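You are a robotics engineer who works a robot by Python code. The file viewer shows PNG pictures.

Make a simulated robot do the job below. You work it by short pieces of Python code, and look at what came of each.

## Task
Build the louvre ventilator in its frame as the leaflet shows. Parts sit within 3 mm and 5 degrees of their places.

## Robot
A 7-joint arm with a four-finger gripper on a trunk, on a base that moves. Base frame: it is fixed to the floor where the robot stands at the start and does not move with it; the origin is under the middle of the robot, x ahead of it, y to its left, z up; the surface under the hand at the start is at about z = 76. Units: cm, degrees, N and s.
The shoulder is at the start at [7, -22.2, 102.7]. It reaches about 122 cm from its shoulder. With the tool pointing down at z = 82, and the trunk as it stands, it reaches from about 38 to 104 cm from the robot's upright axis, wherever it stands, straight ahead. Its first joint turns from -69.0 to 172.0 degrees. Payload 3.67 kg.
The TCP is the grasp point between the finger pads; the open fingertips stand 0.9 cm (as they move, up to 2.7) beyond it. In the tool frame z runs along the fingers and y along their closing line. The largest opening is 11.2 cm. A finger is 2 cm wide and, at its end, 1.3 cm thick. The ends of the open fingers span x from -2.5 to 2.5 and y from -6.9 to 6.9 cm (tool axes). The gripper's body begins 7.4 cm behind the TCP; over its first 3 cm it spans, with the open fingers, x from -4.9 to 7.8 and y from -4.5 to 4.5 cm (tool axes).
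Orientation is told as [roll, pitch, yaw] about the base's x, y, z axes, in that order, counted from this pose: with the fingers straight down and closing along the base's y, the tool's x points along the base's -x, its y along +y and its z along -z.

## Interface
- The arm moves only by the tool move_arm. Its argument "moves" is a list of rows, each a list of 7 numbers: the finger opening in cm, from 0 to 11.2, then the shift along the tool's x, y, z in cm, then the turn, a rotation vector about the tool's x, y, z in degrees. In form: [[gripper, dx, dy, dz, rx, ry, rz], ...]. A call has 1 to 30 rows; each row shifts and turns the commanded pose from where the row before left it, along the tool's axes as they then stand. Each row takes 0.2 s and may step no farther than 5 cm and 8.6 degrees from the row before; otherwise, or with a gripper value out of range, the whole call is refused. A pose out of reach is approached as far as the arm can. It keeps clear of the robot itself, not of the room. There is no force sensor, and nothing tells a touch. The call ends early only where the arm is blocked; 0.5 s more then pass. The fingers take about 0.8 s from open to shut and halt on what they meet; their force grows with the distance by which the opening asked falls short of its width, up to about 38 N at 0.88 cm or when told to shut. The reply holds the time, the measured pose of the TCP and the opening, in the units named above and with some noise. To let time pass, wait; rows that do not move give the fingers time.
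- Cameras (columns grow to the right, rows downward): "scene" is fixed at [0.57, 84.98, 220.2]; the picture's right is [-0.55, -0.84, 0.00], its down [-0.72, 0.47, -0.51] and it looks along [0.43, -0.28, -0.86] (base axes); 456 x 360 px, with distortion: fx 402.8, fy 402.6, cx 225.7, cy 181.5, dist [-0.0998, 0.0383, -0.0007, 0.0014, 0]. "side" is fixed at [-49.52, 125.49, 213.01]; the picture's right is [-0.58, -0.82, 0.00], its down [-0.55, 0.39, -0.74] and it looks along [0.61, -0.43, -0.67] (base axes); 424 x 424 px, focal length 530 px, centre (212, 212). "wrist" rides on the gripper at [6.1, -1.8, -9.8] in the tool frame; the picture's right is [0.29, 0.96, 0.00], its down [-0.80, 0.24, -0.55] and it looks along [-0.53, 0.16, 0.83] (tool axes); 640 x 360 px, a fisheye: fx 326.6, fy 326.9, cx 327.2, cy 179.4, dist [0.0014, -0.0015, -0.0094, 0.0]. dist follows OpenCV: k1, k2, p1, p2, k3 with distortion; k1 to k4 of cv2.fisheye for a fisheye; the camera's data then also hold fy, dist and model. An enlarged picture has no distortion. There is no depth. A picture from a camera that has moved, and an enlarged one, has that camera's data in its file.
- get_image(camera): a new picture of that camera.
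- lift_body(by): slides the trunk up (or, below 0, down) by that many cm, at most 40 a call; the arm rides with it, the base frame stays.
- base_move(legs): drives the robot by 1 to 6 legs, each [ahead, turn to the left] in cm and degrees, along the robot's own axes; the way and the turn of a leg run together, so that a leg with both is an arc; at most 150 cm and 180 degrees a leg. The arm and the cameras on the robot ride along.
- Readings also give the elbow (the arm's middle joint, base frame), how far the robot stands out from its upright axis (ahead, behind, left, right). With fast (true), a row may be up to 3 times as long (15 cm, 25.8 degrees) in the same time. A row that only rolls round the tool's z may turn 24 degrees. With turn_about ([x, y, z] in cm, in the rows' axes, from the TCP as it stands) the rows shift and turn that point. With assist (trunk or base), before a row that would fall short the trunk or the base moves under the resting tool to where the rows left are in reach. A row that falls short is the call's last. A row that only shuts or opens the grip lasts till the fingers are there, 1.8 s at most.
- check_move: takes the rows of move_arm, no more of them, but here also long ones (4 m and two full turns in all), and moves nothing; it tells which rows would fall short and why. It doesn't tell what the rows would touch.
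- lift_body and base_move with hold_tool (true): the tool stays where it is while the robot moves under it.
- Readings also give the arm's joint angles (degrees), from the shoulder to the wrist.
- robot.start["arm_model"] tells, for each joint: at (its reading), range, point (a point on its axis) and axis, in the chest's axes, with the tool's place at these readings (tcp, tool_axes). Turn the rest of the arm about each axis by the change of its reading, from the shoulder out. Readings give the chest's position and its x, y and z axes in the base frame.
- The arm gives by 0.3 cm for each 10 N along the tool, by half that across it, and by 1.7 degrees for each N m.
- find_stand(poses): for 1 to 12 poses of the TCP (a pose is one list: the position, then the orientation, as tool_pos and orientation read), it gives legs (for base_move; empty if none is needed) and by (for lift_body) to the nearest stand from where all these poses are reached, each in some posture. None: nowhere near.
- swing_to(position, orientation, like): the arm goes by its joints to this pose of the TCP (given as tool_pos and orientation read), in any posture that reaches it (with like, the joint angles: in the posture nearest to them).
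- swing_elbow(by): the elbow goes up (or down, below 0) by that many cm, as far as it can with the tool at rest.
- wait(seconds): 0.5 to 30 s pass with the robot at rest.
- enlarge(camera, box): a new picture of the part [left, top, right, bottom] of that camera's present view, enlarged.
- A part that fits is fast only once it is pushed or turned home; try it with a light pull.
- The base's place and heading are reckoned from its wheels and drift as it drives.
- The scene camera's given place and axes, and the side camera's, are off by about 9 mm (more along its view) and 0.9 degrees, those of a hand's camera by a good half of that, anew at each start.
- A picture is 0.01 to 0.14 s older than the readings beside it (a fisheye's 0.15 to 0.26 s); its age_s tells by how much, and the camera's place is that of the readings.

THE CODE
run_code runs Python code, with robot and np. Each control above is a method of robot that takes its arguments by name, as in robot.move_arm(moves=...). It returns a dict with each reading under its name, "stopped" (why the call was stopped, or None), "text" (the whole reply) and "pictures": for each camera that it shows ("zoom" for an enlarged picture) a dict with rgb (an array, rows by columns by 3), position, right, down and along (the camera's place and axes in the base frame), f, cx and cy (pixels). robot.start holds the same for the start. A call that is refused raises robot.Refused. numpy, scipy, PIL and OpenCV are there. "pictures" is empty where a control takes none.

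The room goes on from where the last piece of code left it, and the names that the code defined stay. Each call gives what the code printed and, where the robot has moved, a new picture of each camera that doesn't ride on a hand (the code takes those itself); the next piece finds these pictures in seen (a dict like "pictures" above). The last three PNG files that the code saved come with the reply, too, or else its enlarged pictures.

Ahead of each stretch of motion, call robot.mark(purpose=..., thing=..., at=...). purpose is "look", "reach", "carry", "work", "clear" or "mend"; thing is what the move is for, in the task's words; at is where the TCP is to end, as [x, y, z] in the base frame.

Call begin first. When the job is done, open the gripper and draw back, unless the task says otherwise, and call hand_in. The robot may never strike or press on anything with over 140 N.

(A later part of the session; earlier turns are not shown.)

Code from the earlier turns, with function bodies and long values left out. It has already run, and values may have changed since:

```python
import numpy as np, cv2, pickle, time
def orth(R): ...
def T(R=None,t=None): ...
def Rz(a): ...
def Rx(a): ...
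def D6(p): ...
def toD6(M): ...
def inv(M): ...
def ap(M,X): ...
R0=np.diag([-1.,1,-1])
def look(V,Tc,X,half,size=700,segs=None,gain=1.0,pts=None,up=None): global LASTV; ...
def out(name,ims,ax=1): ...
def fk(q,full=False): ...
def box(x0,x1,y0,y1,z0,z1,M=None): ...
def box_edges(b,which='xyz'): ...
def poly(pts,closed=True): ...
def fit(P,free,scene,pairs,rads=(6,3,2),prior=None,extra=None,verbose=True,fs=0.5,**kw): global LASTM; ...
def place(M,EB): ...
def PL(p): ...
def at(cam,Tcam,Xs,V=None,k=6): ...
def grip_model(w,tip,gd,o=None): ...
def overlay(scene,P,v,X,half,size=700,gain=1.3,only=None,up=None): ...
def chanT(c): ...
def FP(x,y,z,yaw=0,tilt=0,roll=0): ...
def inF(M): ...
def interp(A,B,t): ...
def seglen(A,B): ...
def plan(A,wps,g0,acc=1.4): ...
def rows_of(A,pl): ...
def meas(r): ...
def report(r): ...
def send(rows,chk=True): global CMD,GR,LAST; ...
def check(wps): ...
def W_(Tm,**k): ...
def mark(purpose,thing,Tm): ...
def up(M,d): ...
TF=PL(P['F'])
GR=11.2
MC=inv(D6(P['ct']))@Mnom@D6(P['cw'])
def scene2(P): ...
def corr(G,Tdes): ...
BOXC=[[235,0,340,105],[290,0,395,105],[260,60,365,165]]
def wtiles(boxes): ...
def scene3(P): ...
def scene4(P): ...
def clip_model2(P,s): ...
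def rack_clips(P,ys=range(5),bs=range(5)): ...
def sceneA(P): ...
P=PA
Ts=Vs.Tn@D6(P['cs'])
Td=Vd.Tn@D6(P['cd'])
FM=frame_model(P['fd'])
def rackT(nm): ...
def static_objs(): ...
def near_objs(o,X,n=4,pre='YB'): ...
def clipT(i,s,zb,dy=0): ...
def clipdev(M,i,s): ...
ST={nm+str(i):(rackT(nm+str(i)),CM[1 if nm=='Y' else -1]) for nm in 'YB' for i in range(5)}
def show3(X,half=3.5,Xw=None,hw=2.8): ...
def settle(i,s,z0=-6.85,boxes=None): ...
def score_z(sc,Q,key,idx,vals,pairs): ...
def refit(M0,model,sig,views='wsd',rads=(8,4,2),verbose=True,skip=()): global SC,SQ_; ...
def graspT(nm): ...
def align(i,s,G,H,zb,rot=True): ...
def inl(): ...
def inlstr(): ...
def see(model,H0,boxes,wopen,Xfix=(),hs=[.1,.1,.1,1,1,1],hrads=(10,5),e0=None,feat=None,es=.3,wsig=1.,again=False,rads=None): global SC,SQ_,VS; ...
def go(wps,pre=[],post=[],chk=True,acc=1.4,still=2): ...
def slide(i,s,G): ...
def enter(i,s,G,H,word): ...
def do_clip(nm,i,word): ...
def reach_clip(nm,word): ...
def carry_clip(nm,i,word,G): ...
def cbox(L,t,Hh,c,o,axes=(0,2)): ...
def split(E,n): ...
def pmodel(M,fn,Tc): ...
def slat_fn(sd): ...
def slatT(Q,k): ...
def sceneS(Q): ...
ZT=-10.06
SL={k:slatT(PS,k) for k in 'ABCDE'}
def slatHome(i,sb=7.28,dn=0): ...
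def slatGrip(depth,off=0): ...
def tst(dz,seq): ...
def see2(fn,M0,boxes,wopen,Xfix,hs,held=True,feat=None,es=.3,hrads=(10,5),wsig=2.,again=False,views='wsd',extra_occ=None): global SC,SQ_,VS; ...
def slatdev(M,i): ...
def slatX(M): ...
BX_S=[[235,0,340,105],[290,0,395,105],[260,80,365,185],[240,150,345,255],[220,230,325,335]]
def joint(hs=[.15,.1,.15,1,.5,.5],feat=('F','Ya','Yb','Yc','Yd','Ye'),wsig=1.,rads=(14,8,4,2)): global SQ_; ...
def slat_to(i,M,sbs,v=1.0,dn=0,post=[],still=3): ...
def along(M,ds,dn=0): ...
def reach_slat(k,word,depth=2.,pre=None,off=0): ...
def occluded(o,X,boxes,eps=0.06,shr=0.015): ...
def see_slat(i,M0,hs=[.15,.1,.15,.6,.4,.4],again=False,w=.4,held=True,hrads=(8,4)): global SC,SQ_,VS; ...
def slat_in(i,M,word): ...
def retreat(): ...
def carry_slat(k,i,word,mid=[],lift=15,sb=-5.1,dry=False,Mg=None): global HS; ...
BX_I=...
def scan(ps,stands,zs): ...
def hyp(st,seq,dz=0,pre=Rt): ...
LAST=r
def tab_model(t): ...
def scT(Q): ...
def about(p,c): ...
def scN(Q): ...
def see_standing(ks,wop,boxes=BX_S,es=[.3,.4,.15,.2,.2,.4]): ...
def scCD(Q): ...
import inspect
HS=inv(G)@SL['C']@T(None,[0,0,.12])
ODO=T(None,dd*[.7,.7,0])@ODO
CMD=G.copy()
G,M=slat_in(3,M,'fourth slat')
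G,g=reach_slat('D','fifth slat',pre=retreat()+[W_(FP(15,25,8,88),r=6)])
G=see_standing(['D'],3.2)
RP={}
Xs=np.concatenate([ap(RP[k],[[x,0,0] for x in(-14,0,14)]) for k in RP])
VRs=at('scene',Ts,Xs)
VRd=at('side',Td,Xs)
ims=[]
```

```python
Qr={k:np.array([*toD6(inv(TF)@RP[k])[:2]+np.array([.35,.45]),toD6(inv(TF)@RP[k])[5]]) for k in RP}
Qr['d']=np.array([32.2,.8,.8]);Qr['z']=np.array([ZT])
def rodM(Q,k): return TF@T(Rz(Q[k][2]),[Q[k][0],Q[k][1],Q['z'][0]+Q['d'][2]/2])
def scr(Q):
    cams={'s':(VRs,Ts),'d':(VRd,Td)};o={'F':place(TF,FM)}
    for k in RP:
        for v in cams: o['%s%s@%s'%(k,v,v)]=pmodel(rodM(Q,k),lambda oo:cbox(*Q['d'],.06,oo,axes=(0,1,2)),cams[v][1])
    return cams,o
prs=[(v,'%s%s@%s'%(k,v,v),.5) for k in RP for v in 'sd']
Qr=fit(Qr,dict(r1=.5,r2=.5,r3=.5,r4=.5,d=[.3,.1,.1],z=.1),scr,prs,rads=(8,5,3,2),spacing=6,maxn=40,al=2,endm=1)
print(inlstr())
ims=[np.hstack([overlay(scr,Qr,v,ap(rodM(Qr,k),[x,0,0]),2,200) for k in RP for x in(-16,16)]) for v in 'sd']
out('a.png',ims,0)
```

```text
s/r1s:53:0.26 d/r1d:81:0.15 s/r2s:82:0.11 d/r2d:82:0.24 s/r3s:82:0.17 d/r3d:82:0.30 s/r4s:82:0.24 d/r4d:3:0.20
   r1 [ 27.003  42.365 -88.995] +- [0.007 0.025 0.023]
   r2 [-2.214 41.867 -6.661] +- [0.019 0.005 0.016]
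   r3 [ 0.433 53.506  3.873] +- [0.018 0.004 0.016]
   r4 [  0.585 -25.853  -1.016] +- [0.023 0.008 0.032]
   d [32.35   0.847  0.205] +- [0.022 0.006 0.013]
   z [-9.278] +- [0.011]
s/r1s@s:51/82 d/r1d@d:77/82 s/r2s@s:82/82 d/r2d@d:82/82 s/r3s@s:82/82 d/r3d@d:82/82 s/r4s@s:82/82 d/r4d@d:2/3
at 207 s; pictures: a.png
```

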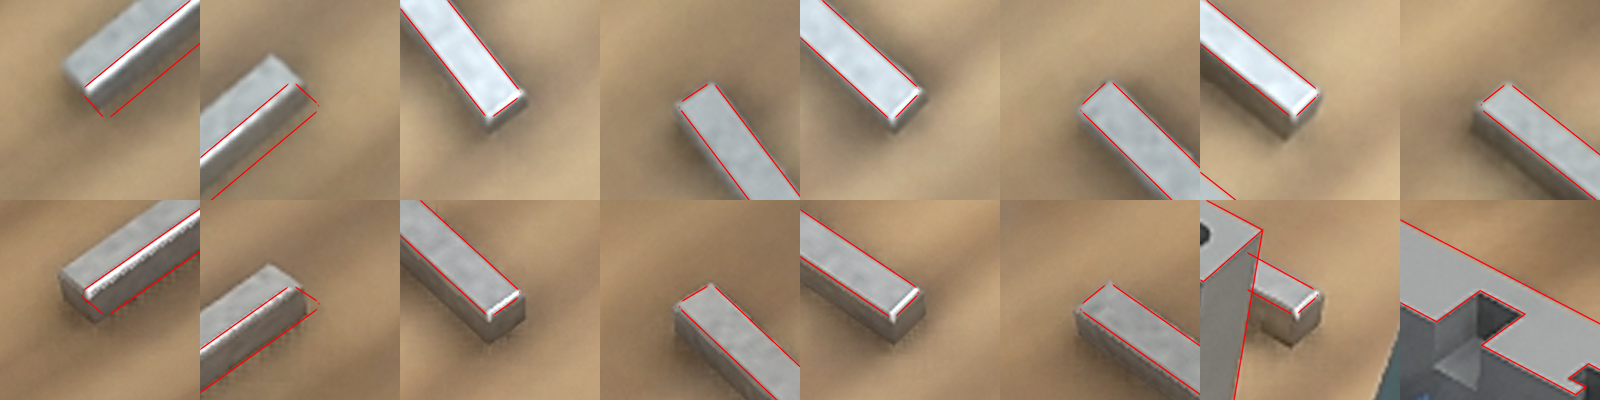

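```python
Qr['d']=np.array([32.4,.97,.97]);Qr['z']=np.array([ZT]);Qr['r1']=np.array([27.7,42.2,-89.])
Qr=fit(Qr,dict(r1=.5,r2=.5,r3=.5,r4=.5,d=[.3,.1,.1],z=.03),scr,prs,rads=(3,2,1.5),spacing=6,maxn=40,al=2,endm=1)
print(inlstr())
ims=[np.hstack([overlay(scr,Qr,v,ap(rodM(Qr,k),[x,0,0]),1.5,400) for k in ks for x in(-16,16)]) for v in 'sd' for ks in (['r1','r2'],)]
ims+=[np.hstack([look(V,Tc,ap(rodM(Qr,k),[x,0,0]),1.5,400) for k in ['r1','r2'] for x in(-16,16)]) for V,Tc in((VRd,Td),)]
out('a.png',ims,0)
```

```text
s/r1s:83:0.36 d/r1d:83:0.30 s/r2s:84:0.22 d/r2d:81:0.48 s/r3s:84:0.15 d/r3d:75:0.30 s/r4s:83:0.13 d/r4d:3:0.47
   r1 [ 27.789  42.245 -88.971] +- [0.007 0.015 0.022]
   r2 [-2.213 41.814 -6.718] +- [0.018 0.005 0.019]
   r3 [ 0.429 53.459  3.82 ] +- [0.019 0.004 0.017]
   r4 [  0.614 -25.861  -1.038] +- [0.023 0.008 0.031]
   d [32.312  0.738  1.266] +- [0.019 0.006 0.012]
   z [-10.315] +- [0.011]
s/r1s@s:79/84 d/r1d@d:83/84 s/r2s@s:78/84 d/r2d@d:58/84 s/r3s@s:84/84 d/r3d@d:56/84 s/r4s@s:82/84 d/r4d@d:2/4
at 207 s; pictures: a.png
```

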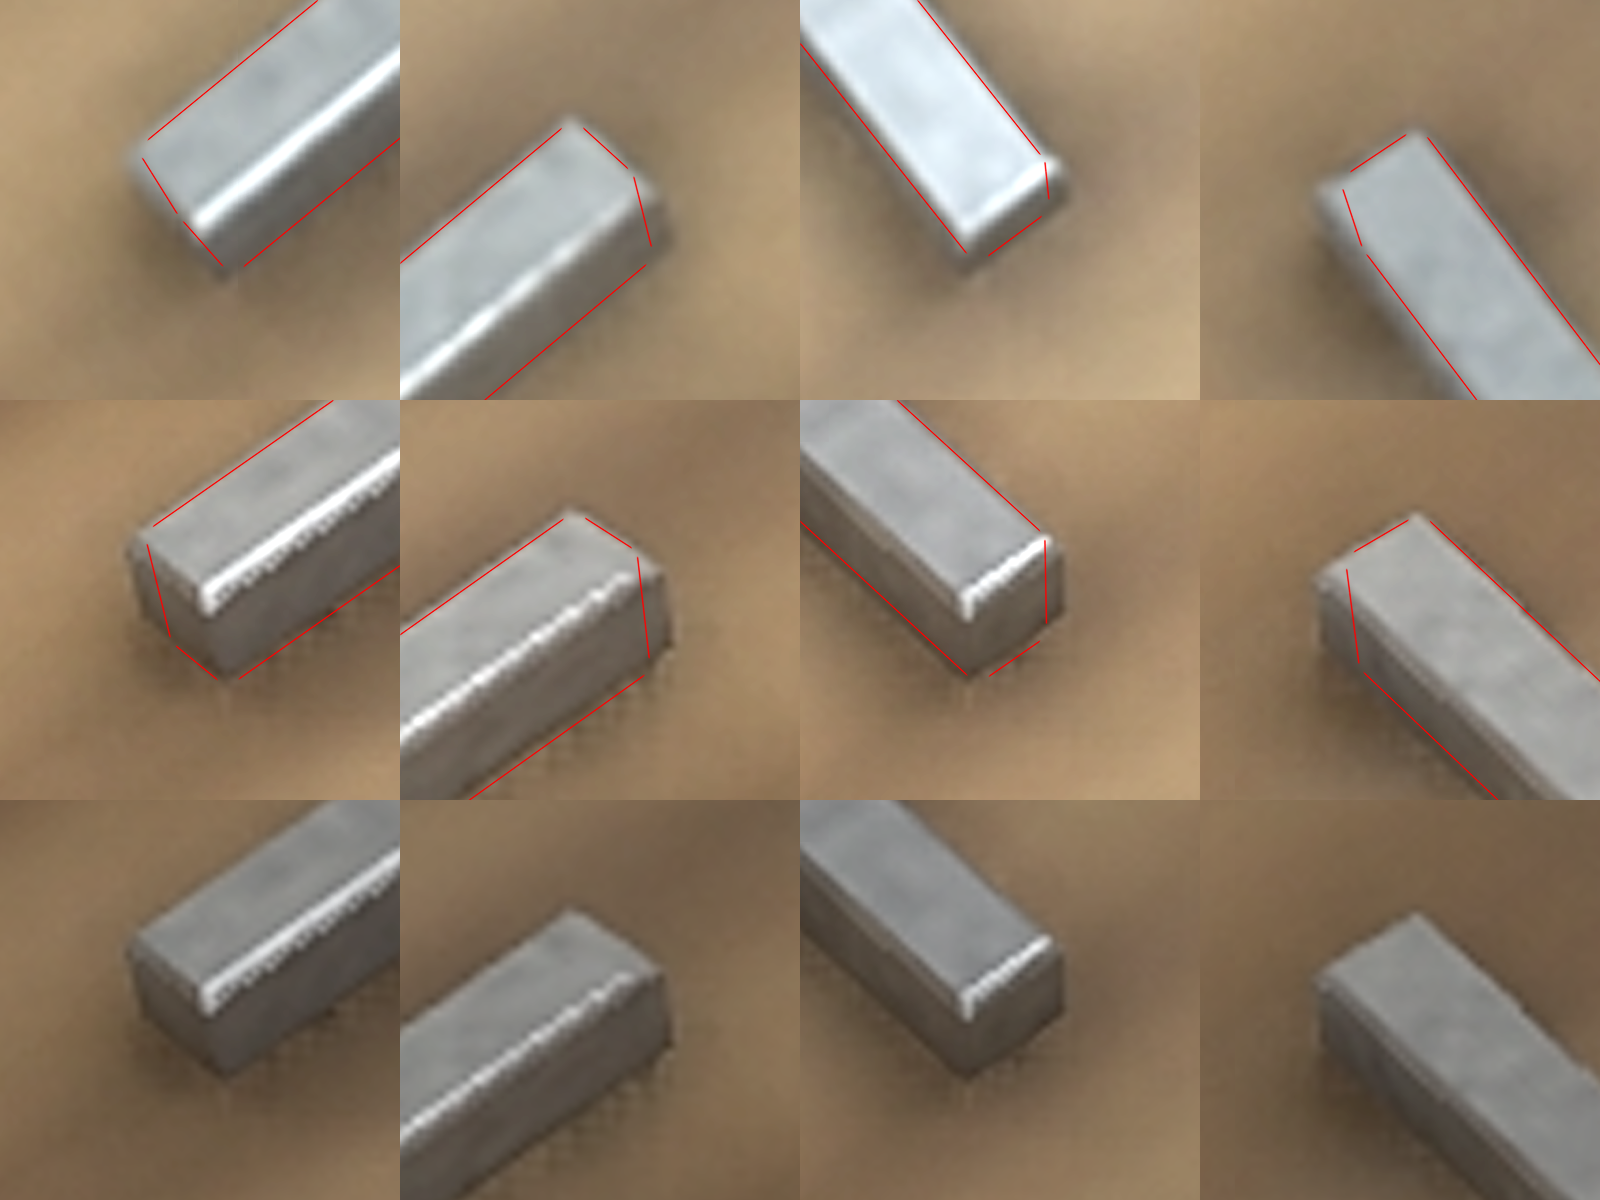

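```python
Qr['d']=np.array([32.4,1.0]);Qr['z']=np.array([ZT]);Qr['r1']=np.array([27.7,42.25,-89.])
def rodM(Q,k): return TF@T(Rz(Q[k][2]),[Q[k][0],Q[k][1],Q['z'][0]+Q['d'][1]/2])
def scr(Q):
    cams={'s':(VRs,Ts),'d':(VRd,Td)};o={'F':place(TF,FM)}
    for k in RP:
        for v in cams: o['%s%s@%s'%(k,v,v)]=pmodel(rodM(Q,k),lambda oo:cbox(Q['d'][0],Q['d'][1],Q['d'][1],.06,oo,axes=(0,1,2)),cams[v][1])
    return cams,o
Qr=fit(Qr,dict(r1=.5,r2=.5,r3=.5,r4=.5,d=[.3,.001],z=.001),scr,prs,rads=(3,2,1.5),spacing=6,maxn=10,al=2,endm=1)
print(inlstr())
ims=[np.hstack([overlay(scr,Qr,v,ap(rodM(Qr,k),[x,0,0]),1.5,400) for k in ks for x in(-16,16)]) for v in 'sd' for ks in (['r1','r2'],['r3','r4'])]
out('a.png',ims,0)
```

```text
s/r1s:24:0.42 d/r1d:24:0.36 s/r2s:16:0.16 d/r2d:24:0.49 s/r3s:15:0.28 d/r3d:22:0.48 s/r4s:24:0.40 d/r4d:2:0.46
   r1 [ 27.699  42.273 -88.963] +- [0.007 0.017 0.041]
   r2 [-2.258 41.946 -6.645] +- [0.016 0.006 0.035]
   r3 [ 0.389 53.572  3.863] +- [0.016 0.006 0.039]
   r4 [  0.539 -25.785  -0.955] +- [0.02  0.011 0.069]
   d [32.454  0.999] +- [0.018 0.001]
   z [-10.06] +- [0.001]
s/r1s@s:21/24 d/r1d@d:23/24 s/r2s@s:15/24 d/r2d@d:24/24 s/r3s@s:14/24 d/r3d@d:19/24 s/r4s@s:24/24 d/r4d@d:2/2
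at 207 s; pictures: a.png
```

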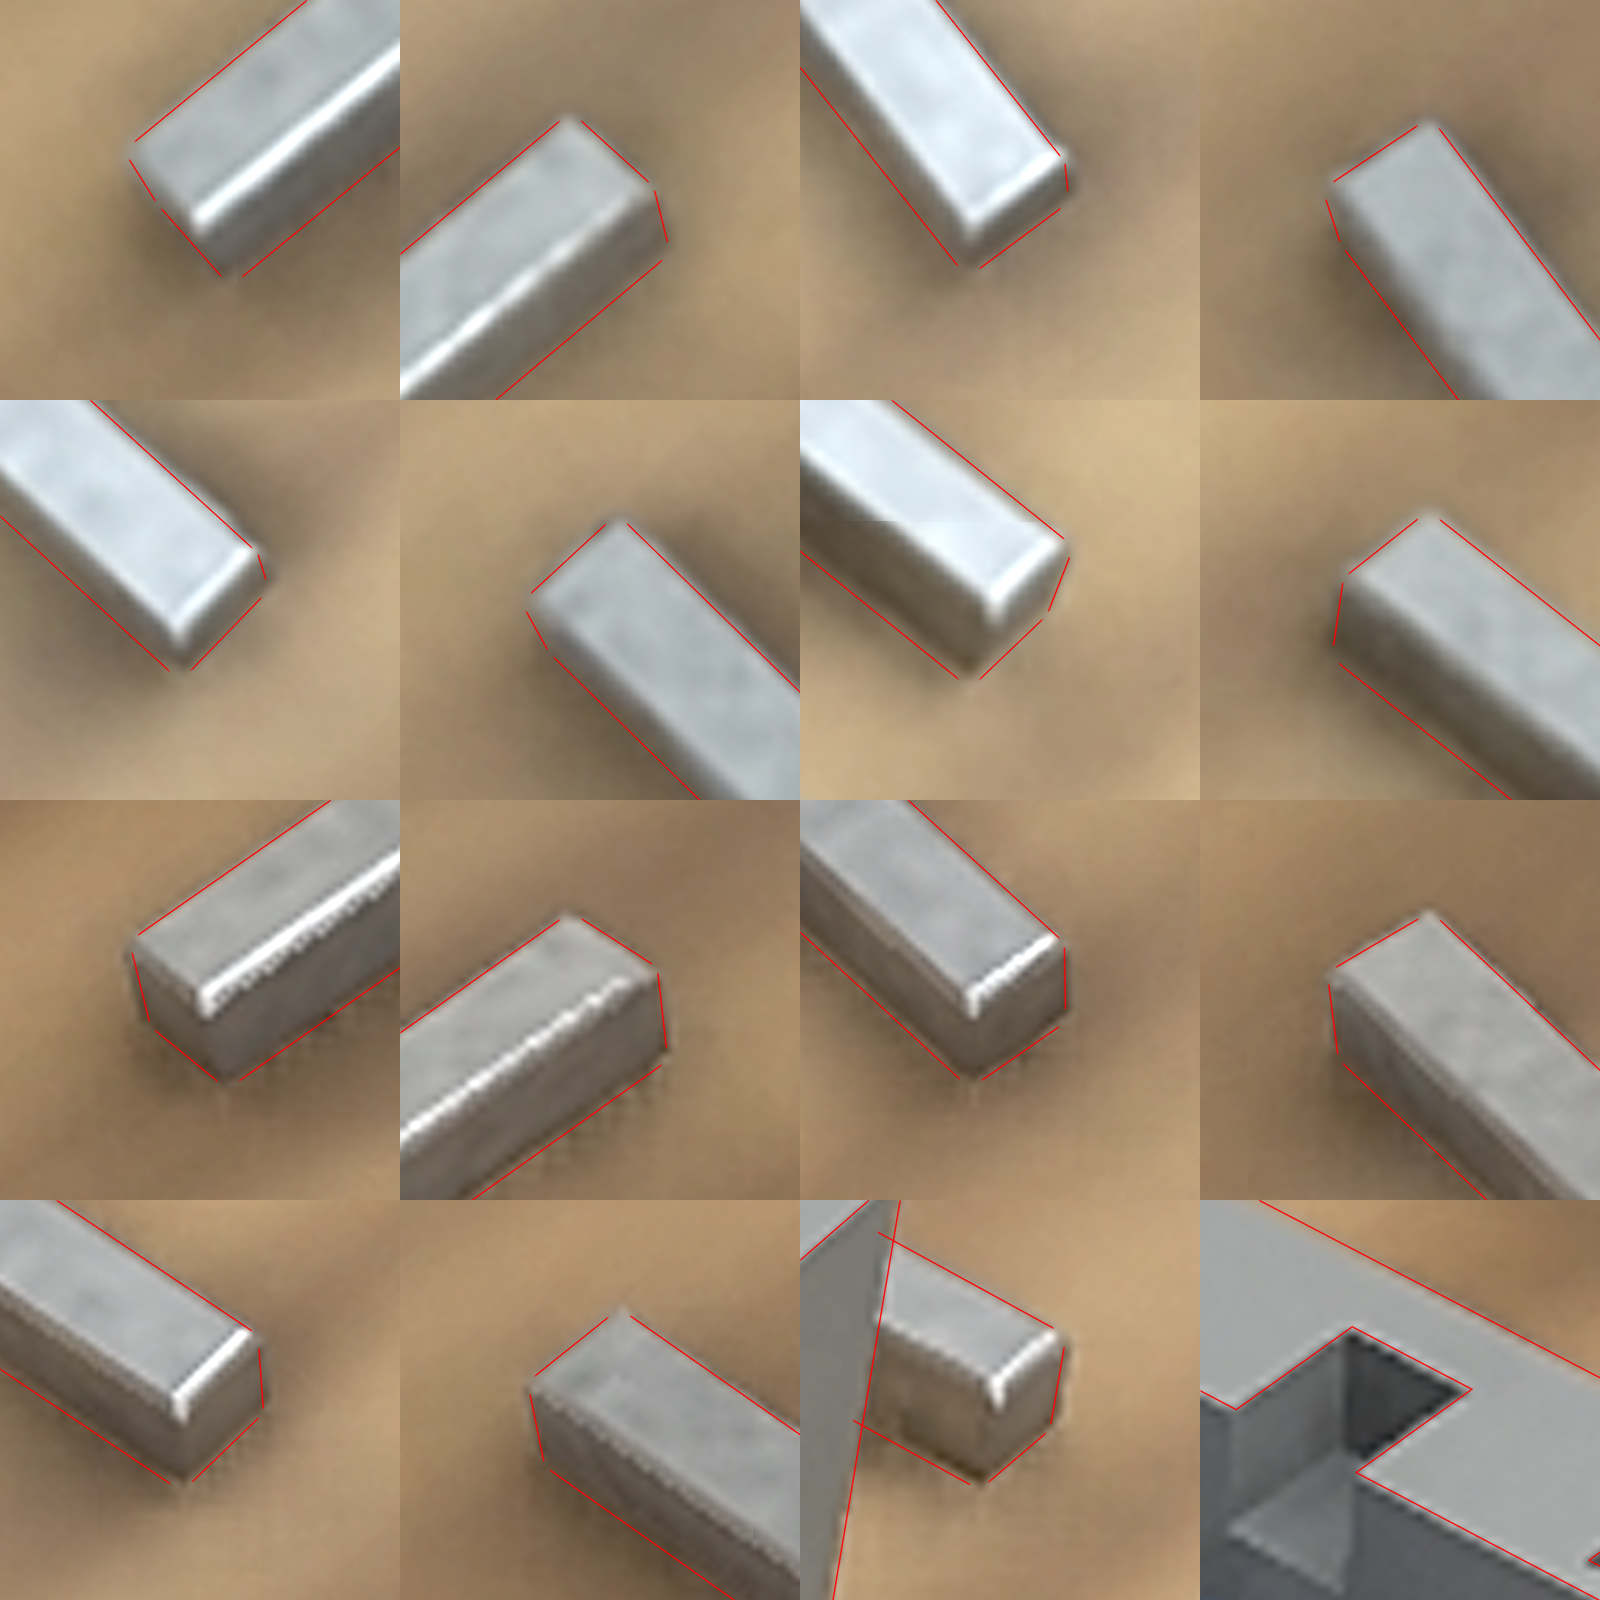

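```python
RM={k:rodM(Qr,k) for k in RP}
mark('reach','fifth slat',g)
send([[2.2,0,-.2,0,0,0,.15],[1.4,0,-.15,0,0,0,.15]])
Mg=CMD@inv(g@T(None,[0,0,-.18]))@SL['D']
G,M=carry_slat('D',4,'fifth slat',mid=[W_(FP(17,37,12.5,88,5),r=4)],lift=12.5,Mg=Mg)
print(inF(meas(LAST)),toD6(inv(G)@M))
```

```text
t 207.9 stop None F [36.88 38.64 -0.05 86.96 -0.11 -0.09] cmd [36.93 38.51 -0.42 86.9  -0.   -0.03] g 1.38 q [ 99  36  20  54 -35 -50 -59] chest 133.33
lowest over frame 0.572203461105337
t 214.1 stop None F [ -0.11  -0.23   7.35  89.98   0.4  -44.8 ] cmd [ -0.05  -0.     7.42  90.     0.   -45.  ] g 0.4 q [109  26 -48 132 -30  76 -56] chest 133.16
w/F:36/39 w/Yd:7/15 s/Ps:22/67 d/Pd:73/74 w/Pw:22/22 sd [0.04 0.01 0.04 0.04 0.18 0.04]
tool [ -0.31  -0.21   7.69  90.01   0.27 -44.63] e [ 0.21 -0.   -0.36 -0.37 -0.27 -0.01] h [-0.06  0.08 -0.13  0.79 -0.48 -0.03]
s(L,M,R) [-5.09  -4.967 -4.844] n [-0.132 -0.141 -0.15 ] y -0.027 tilt 0.79
[ -0.11  -0.23   7.35  89.98   0.4  -44.8 ] [ -0.12   0.05   5.72  -0.07 179.78  -0.65]
at 214 s; pictures: scene, side, a.png
```

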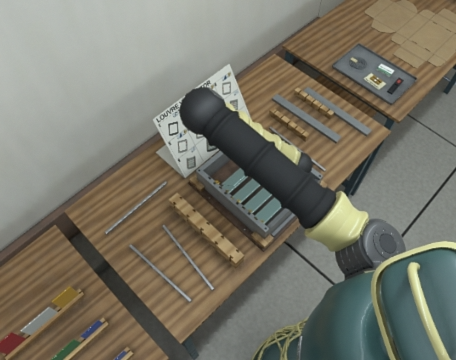

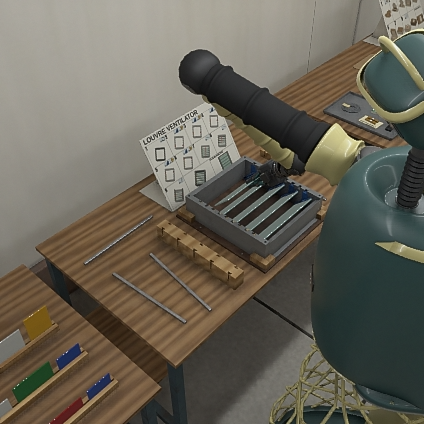

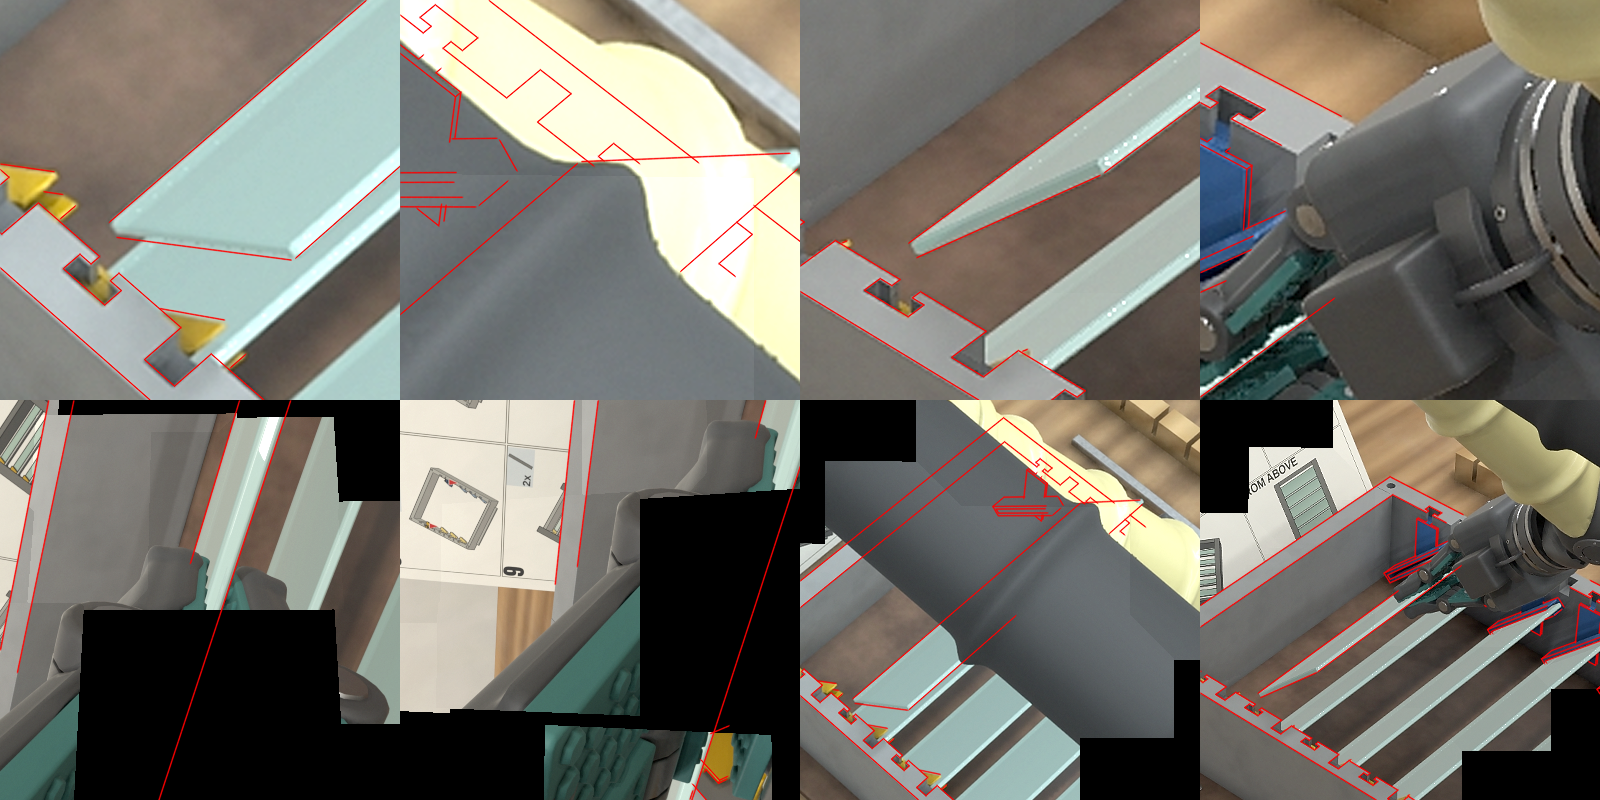

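```python
print([k for k in LAST]);print({k:LAST[k] for k in LAST if 'chest' in k or 'elbow' in k})
def chestT(r):
    ks=[k for k in r if 'chest' in k and 'position' not in k]
    A=np.array([r[k] for k in ks],float).reshape(3,3)
    return ODO@T(orth(A.T),r['chest position'])
def segbox(a,b,r,ext=0):
    d=b-a;L=np.linalg.norm(d);x=d/L;y=np.cross([0,0,1.],x);y/=np.linalg.norm(y)+1e-9;z=np.cross(x,y)
    return [(T(np.c_[x,y,z]@Rx(a_),(a+b)/2),np.array([L/2+ext,r,r*.42])) for a_ in(0,45,90,135)]
def arm_boxes(r=None):
    r=r or LAST;Mt,Pj,A=fk(np.array(r['joint angles']),True);C=chestT(r);Pj=ap(C,Pj)
    return Pj,segbox(Pj[1],Pj[3],7.,6)+segbox(Pj[3],Pj[5],5.8,4.5)
Pj,AB=arm_boxes();print(ap(inv(TF),Pj))
Vq=at('scene',Ts,[Pj[3],Pj[5],TF[:3,3]])
out('b.png',[look(Vq,Ts,TF[:3,3],45,700,segs=[(a,b) for B in AB for a,b in box_edges(B,'x')])])
```

```text
['stopped', 'text', 't', 'tool_pos', 'orientation', 'gripper_width', 'joint angles', 'elbow', "joints allow a turn about the tool's z of", 'trunk travel left (down, up)', 'robot x, y, heading', 'stands out', 'chest position', 'chest axes', 'pictures']
{'elbow': [56.68, 54.8, 145.87], 'chest position': [-12.41, 48.4, 133.16], 'chest axes': [[0.6675, 0.7446, -0.0004], [-0.7446, 0.6675, 0.0008], [0.0009, -0.0002, 1.0]]}
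[[-55.35  28.29  47.07]
 [-50.37  21.37  47.07]
 [-35.64  23.62  51.68]
 [ -0.08  26.68  59.75]
 [ -2.83  17.33  47.33]
 [-15.77  -0.25  23.06]
 [-11.89  -0.22  19.17]]
at 214 s; pictures: b.png
```

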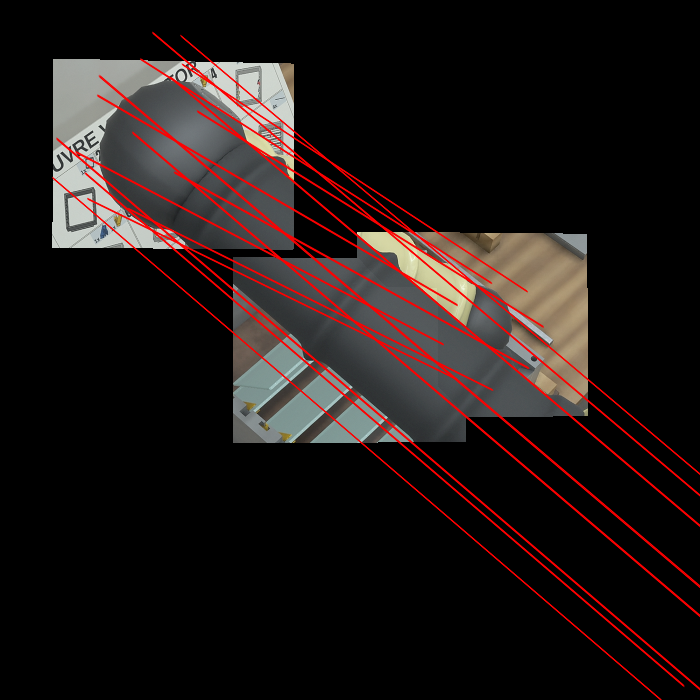

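```python
src='''
def chestT(r): return ODO@T(orth(np.array(r['chest axes']).T),r['chest position'])
def segbox(a,b,r,ext=0):
    d=b-a;L=np.linalg.norm(d);x=d/L;y=np.cross([0,0,1.],x);y/=np.linalg.norm(y)+1e-9;z=np.cross(x,y)
    return [(T(np.c_[x,y,z]@Rx(a_),(a+b)/2),np.array([L/2+ext,r,r*.42])) for a_ in(0,45,90,135)]
def arm_pts(q,C):
    Mt,Pj,A=fk(np.array(q),True);return ap(C,Pj)
def arm_boxes(r=None):
    r=r or LAST;Pj=arm_pts(r['joint angles'],chestT(r))
    return segbox(Pj[1],Pj[3],6.5,6)+segbox(Pj[3],Pj[5],5.2,4.5)
def static_objs():
    x0,x1,y0,y1,z=P['rk']
    o={'F':place(TF,FM),'rk':place(TF,(poly([(x0,y0,z),(x1,y0,z),(x1,y1,z),(x0,y1,z)]),[box(x0,x1,y0,y1,-9.9,z)]))}
    for k,(M,m) in ST.items(): o[k]=place(M,m)
    o['arm@s,d']=(np.zeros((0,2,3)),arm_boxes())
    return o
'''
open('lib13.py','w').write(src);exec(src)
G,M=see_slat(4,CMD@HS,hs=[.3,.1,.3,.4,.4,.4],again=True);print(toD6(inv(G)@M))
```

```text
w/F:37/39 w/Yd:7/15 s/Ps:12/12 d/Pd:71/73 w/Pw:20/22 sd [0.08 0.01 0.06 0.04 0.32 0.06]
tool [ -0.27  -0.15   7.63  90.03   0.29 -44.7 ] e [ 0.15  0.   -0.3  -0.3  -0.29 -0.03] h [-0.16  0.07 -0.06  0.79 -0.06  0.06]
s(L,M,R) [-5.054 -5.039 -5.025] n [-0.144 -0.13  -0.116] y -0.160 tilt 0.79
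[   0.04    0.03    5.59   -0.04 -179.76    0.77]
at 214 s; pictures: a.png
```

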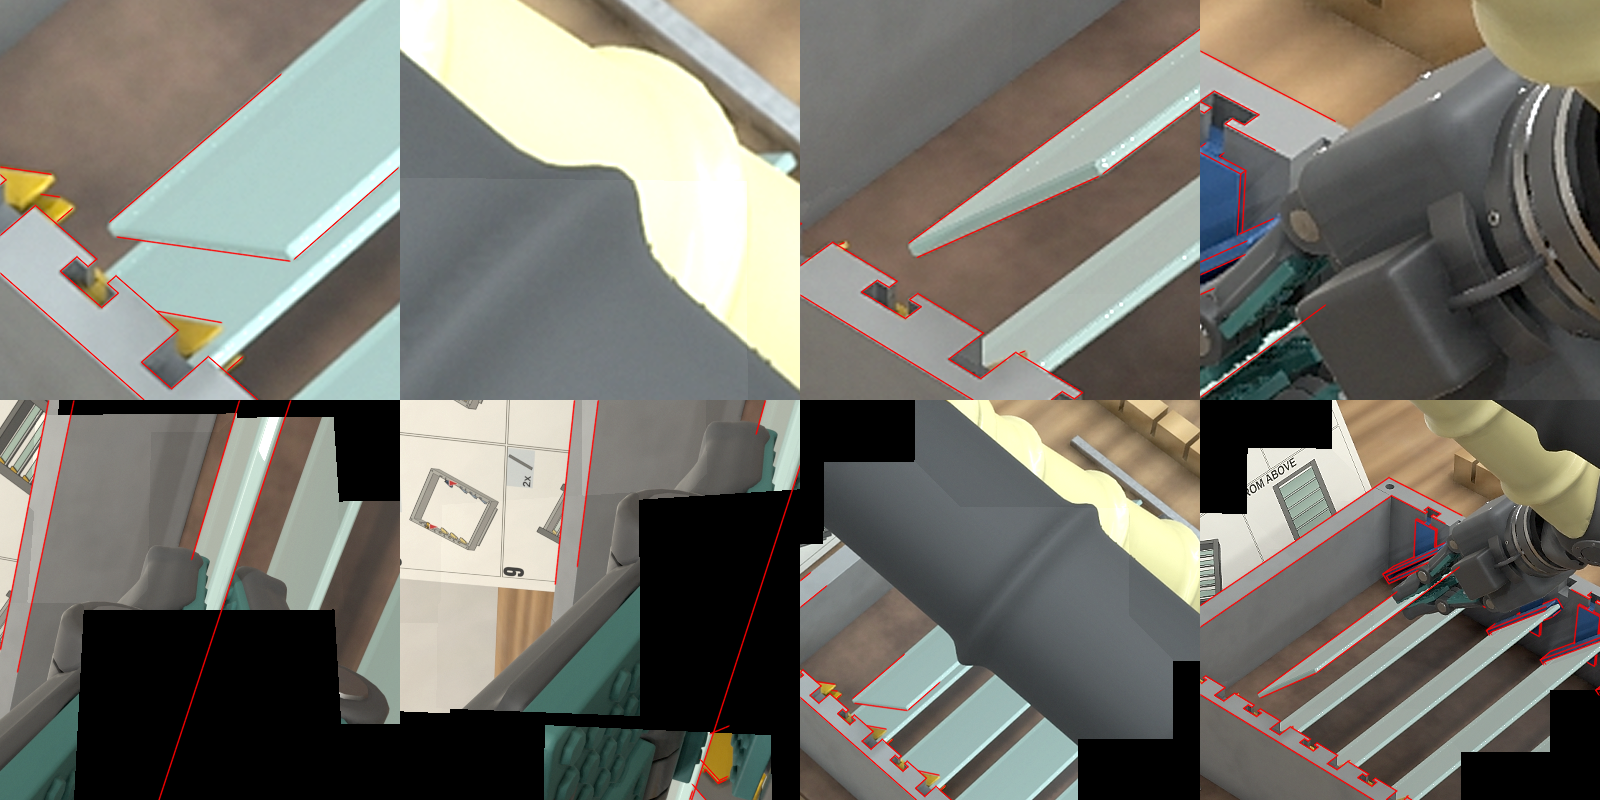

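```python
M=M@D6(np.array([.04,0,-.02,0,-.15,0]));slatdev(M,4)
mark('carry','fifth slat',slatHome(4,-1.75)@inv(M)@CMD)
Mx=slat_to(4,M,[-3.8,-1.75],v=1.2)
G,M=see_slat(4,Mx)
```

```text
s(L,M,R) [-5.072 -5.02  -4.967] n [-0.144 -0.131 -0.117] y -0.108 tilt 0.79
t 215.6 stop None F [  2.31   0.01   5.2   89.69  -0.03 -46.1 ] cmd [  2.26   0.14   5.11  89.95  -0.21 -45.79] g 0.4 q [107  26 -45 129 -27  74 -56] chest 133.17
w/F:22/24 w/Yd:5/7 s/Ps:16/16 d/Pd:69/70 w/Pw:21/22 sd [0.03 0.01 0.07 0.05 0.29 0.05]
tool [  2.11   0.11   5.35  89.74  -0.14 -45.84] e [ 0.04 -0.07 -0.27  0.05 -0.07  0.21] h [-0.01 -0.1   0.03 -0.28  0.16 -0.24]
s(L,M,R) [-1.743 -1.783 -1.823] n [0.187 0.126 0.066] y -0.025 tilt -0.28
at 216 s; pictures: scene, side, a.png
```

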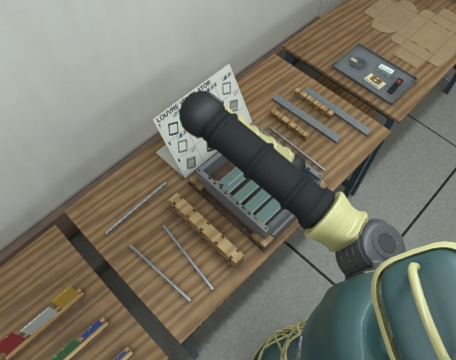

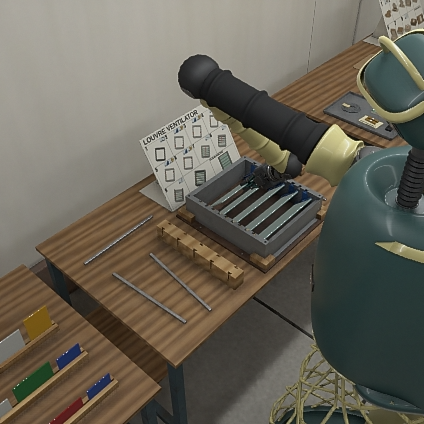

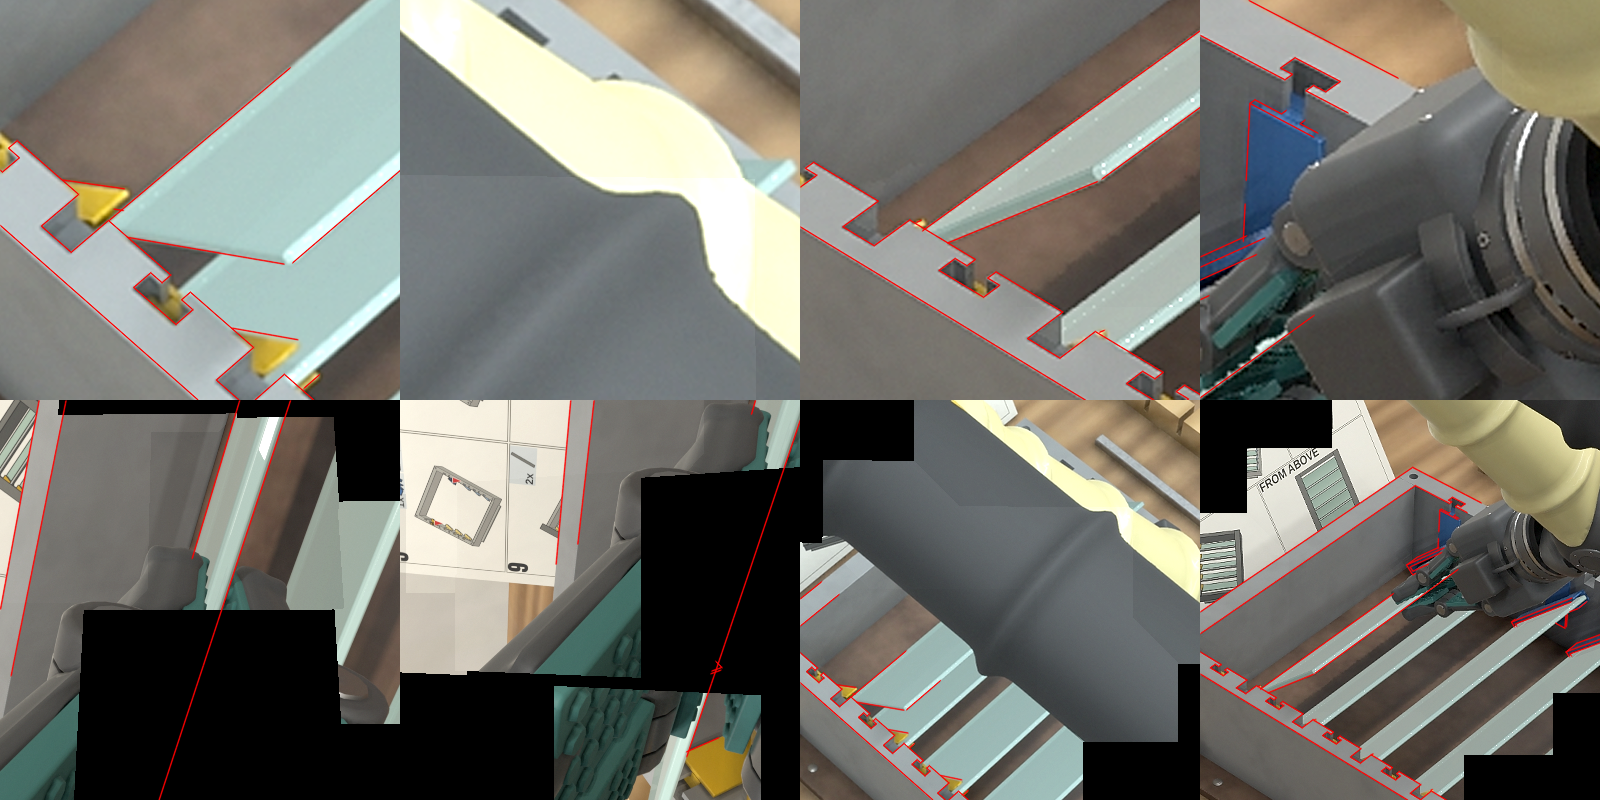

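```python
G,M=slat_in(4,M,'fifth slat')
```

```text
s(L,M,R) [-1.743 -1.783 -1.823] n [0.187 0.126 0.066] y -0.025 tilt -0.28
t 217.1 stop None F [  3.54   0.08   3.82  90.04   0.33 -45.8 ] cmd [  3.46   0.14   3.79  90.18  -0.05 -45.52] g 0.4 q [106  26 -44 126 -27  73 -56] chest 133.17
w/F:22/24 w/Yd:2/2 s/Ps:14/14 d/Pd:62/64 w/Pw:21/22 sd [0.03 0.01 0.07 0.05 0.32 0.06]
tool [  3.4    0.16   3.97  90.04   0.11 -45.65] e [-0.01 -0.09 -0.16  0.13 -0.15  0.14] h [ 0.06 -0.03 -0.08 -0.02  0.11  0.1 ]
s(L,M,R) [0.105 0.077 0.049] n [0.007 0.032 0.057] y 0.056 tilt -0.02
s(L,M,R) [0.105 0.077 0.049] n [0.007 0.032 0.057] y 0.056 tilt -0.02
t 219.4 stop None F [  8.71   0.15  -1.03  90.26   0.12 -45.4 ] cmd [  8.5    0.14  -1.24  90.18  -0.05 -45.52] g 1.41 q [102  28 -40 118 -25  67 -55] chest 133.29
w/F:18/18 w/Ye:1/3 s/Ps:18/18 d/Pd:44/45 sd [0.1  0.01 0.07 0.06 0.28 0.07]
tool [  8.82   0.12  -1.12  90.16  -0.01 -45.27] e [ 0.03 -0.32  0.15 -0.24 -0.04  0.03] h [ 0.    0.01  0.04  0.15 -0.03 -0.04]
s(L,M,R) [7.298 7.307 7.315] n [-0.013 -0.023 -0.033] y 0.003 tilt 0.15
at 219 s; pictures: scene, side, a.png
```

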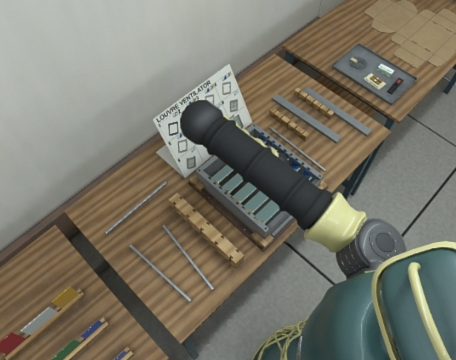

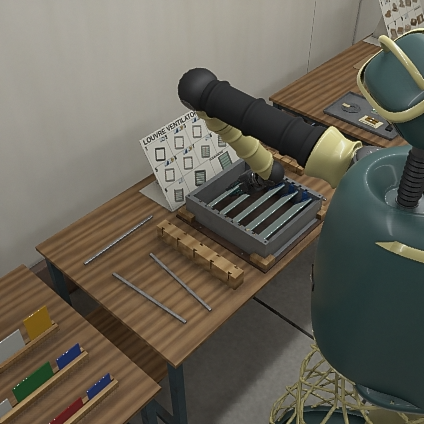

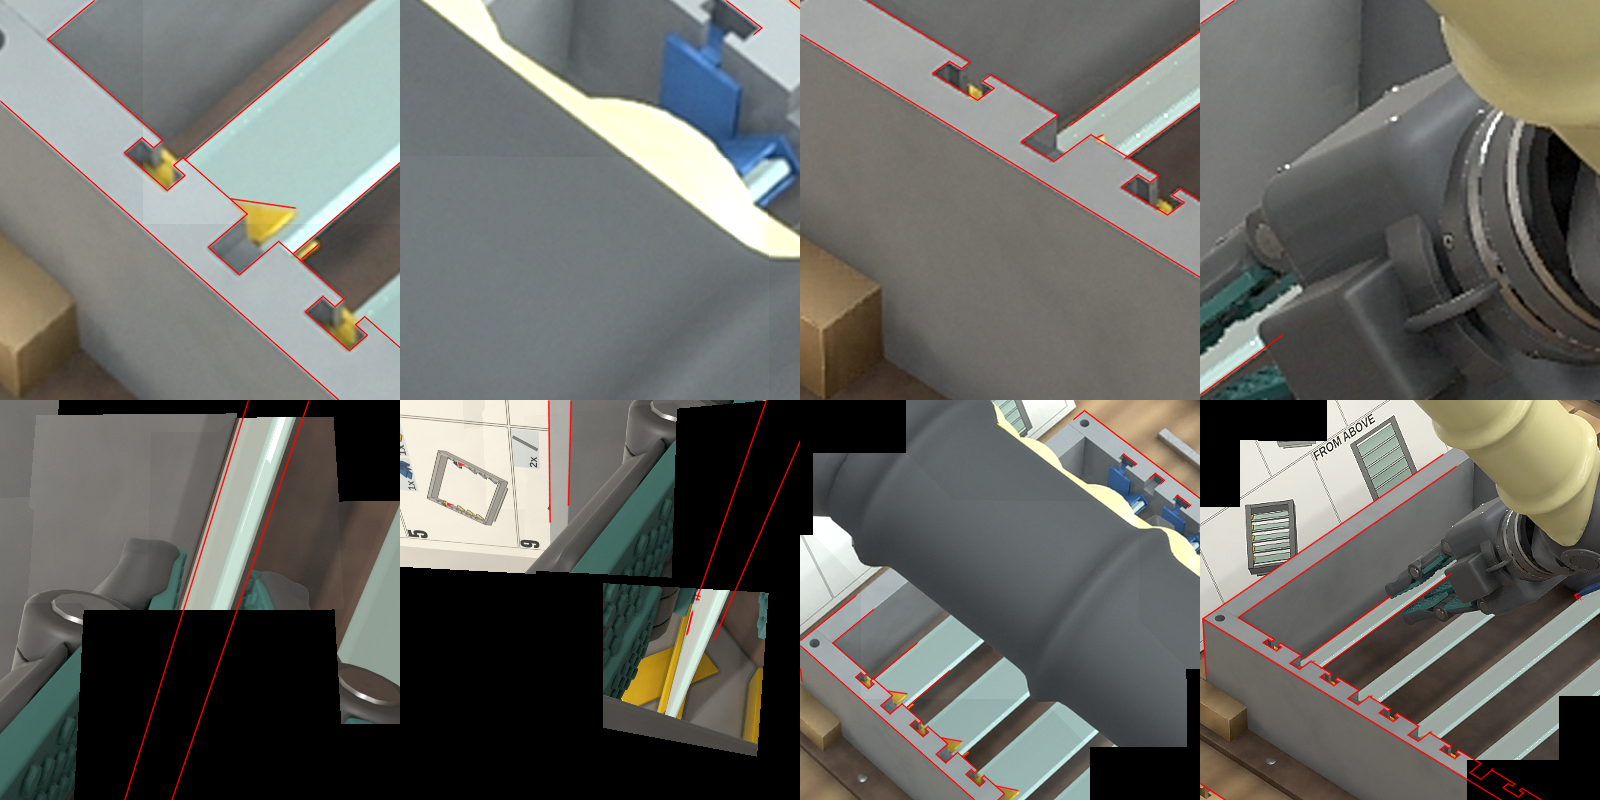

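```python
print(P['gd'],BX_S,BX_I,BOXC)
src='''
RL,RW=32.42,1.0
RFN=lambda o:cbox(RL,RW,RW,.06,o,axes=(0,1,2))
RBOX=([],[(np.eye(4),np.array([RL,RW,RW])/2)])
def rodGrip(clear=.25): return T(R0,[0,0,-RW/2+clear+2.7])
def rodHome(j,z=-1.05): return TF@T(Rz(90),[(j-1.5)*6.2,0,z+RW/2])
def see_lying(Mr,wop,boxes=None,es=[.02,.4,.3,.2,.2,.4]):
    V=wtiles(boxes or BX_S);C=CMD.copy();gm=grip_model(wop-.1,2.75,P['gd'])
    def sc(Q):
        G=C@D6(Q['e']);return {'w':(V,G@MC)},{'G':place(G,gm),'R':pmodel(Mr,RFN,G@MC)}
    best=None
    for y0 in(0,-.3,.3):
      for z0 in(0,-.3):
        Q=fit(dict(e=np.array([0,y0,z0,0,0,0.])),dict(e=es),sc,[('w','R',1)],rads=(24,12,6,3),verbose=False,spacing=7,maxn=60,prior=dict(e=np.zeros(6)))
        if best is None or inl()>best[0]: best=(inl(),Q,inlstr(),LASTM[3]['e'])
    Q=best[1];print(best[2],'e',Q['e'],'sd',best[3]);G=C@D6(Q['e']);print(inF(G))
    out('a.png',[overlay(sc,Q,'w',ap(C,[0,0,2]),7,800)]);return G
'''
open('lib14.py','w').write(src);exec(src)
RM['r1']=RM['r1']@T(Rz(180))
g=RM['r1']@rodGrip(.35);print(inF(g))
wps=retreat()+[W_(FP(15,25,6.5,90),r=6),W_(FP(26,40,3,91),r=4,g=3.),W_(up(g,3.),r=2.5,v=3.2),W_(g,v=1.6)]
for B,gg in plan(CMD,wps,GR): print(inF(B),round(gg,1))
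print(check(wps))
```

```text
[1.49 0.96 0.35 3.9  0.1 ] [[235, 0, 340, 105], [290, 0, 395, 105], [260, 80, 365, 185], [240, 150, 345, 255], [220, 230, 325, 335]] [[290, 0, 395, 105], [235, 0, 340, 105], [130, 0, 235, 105], [130, 60, 235, 165], [150, 110, 255, 215], [215, 230, 320, 335], [50, 90, 155, 195], [400, 60, 505, 165]] [[235, 0, 340, 105], [290, 0, 395, 105], [260, 60, 365, 165]]
[27.7  42.27 -7.01 91.04  0.    0.  ]
[  7.96   0.14  -0.71  90.18  -0.05 -45.52] 1.4
[  6.54   0.14   0.71  90.18  -0.05 -45.52] 1.4
[  5.56   0.14   2.47  90.18  -0.05 -45.52] 1.6
[  5.55   0.2    4.97  90.18  -0.05 -45.4 ] 1.9
[  6.3    2.16   6.69  90.17  -0.05 -41.83] 2.2
[  7.56   5.48   6.68  90.14  -0.05 -35.75] 2.2
[  9.13   9.59   6.64  90.11  -0.05 -28.22] 2.2
[ 10.7   13.71   6.6   90.08  -0.04 -20.67] 2.2
[ 12.27  17.84   6.57  90.05  -0.03 -13.12] 2.2
[13.92 21.93  6.47 90.04 -0.01 -6.09] 2.3
[15.92 25.83  6.11 90.12 -0.   -1.63] 2.4
[18.3  29.49  5.45 90.3   0.   -0.01] 2.4
[20.86 32.99  4.64 90.53  0.    0.  ] 2.6
[23.29 36.31  3.86 90.75  0.    0.  ] 2.8
[25.13 38.81  2.91 90.91  0.    0.  ] 2.9
[26.49 40.65  0.7  91.01  0.    0.  ] 3.0
[27.11 41.48 -1.57 91.02  0.    0.  ] 3.0
[27.42 41.9  -3.1  91.03  0.    0.  ] 3.0
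[27.62 42.17 -4.67 91.04  0.    0.  ] 3.0
[27.7  42.27 -6.26 91.04  0.    0.  ] 3.0
[27.7  42.27 -7.01 91.04  0.    0.  ] 3.0
every row is in reach
at 219 s; pictures: scene, side
```

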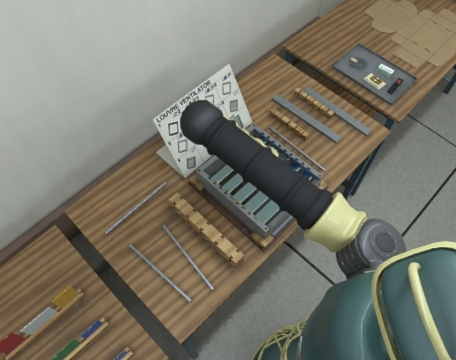

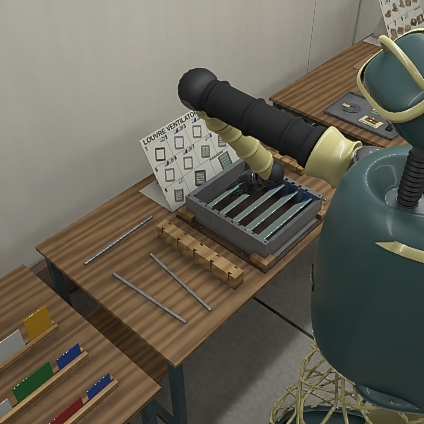

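```python
g=RM['r1']@rodGrip(.25);gc=TF@T(None,[.2,-.15,0])@inv(TF)@g
mark('clear','fifth slat',up(along(CMD,-4.2),5));mark('reach','first rod',g)
wps=retreat()+[W_(FP(15,25,6.5,90),r=6),W_(FP(26,40,3,91),r=4,g=3.),W_(up(gc,3.),r=2.5,v=3.2),W_(gc,v=1.6)]
go(wps,still=2)
G=see_lying(RM['r1'],3.);print(toD6(inv(g)@G))
```

```text
t 225.1 stop None F [27.84 42.35 -6.81 91.36  0.1   0.  ] cmd [27.9  42.12 -7.11 91.04  0.    0.  ] g 2.9 q [ 99  36  22  68 -46 -40 -50] chest 133.12
w/R:0/51 e [0. 0. 0. 0. 0. 0.] sd [0.02 0.4  0.3  0.2  0.2  0.4 ]
[27.9  42.12 -7.11 91.04  0.    0.  ]
[ 0.15 -0.2   0.   -0.    0.   -0.  ]
at 225 s; pictures: scene, side, a.png
```

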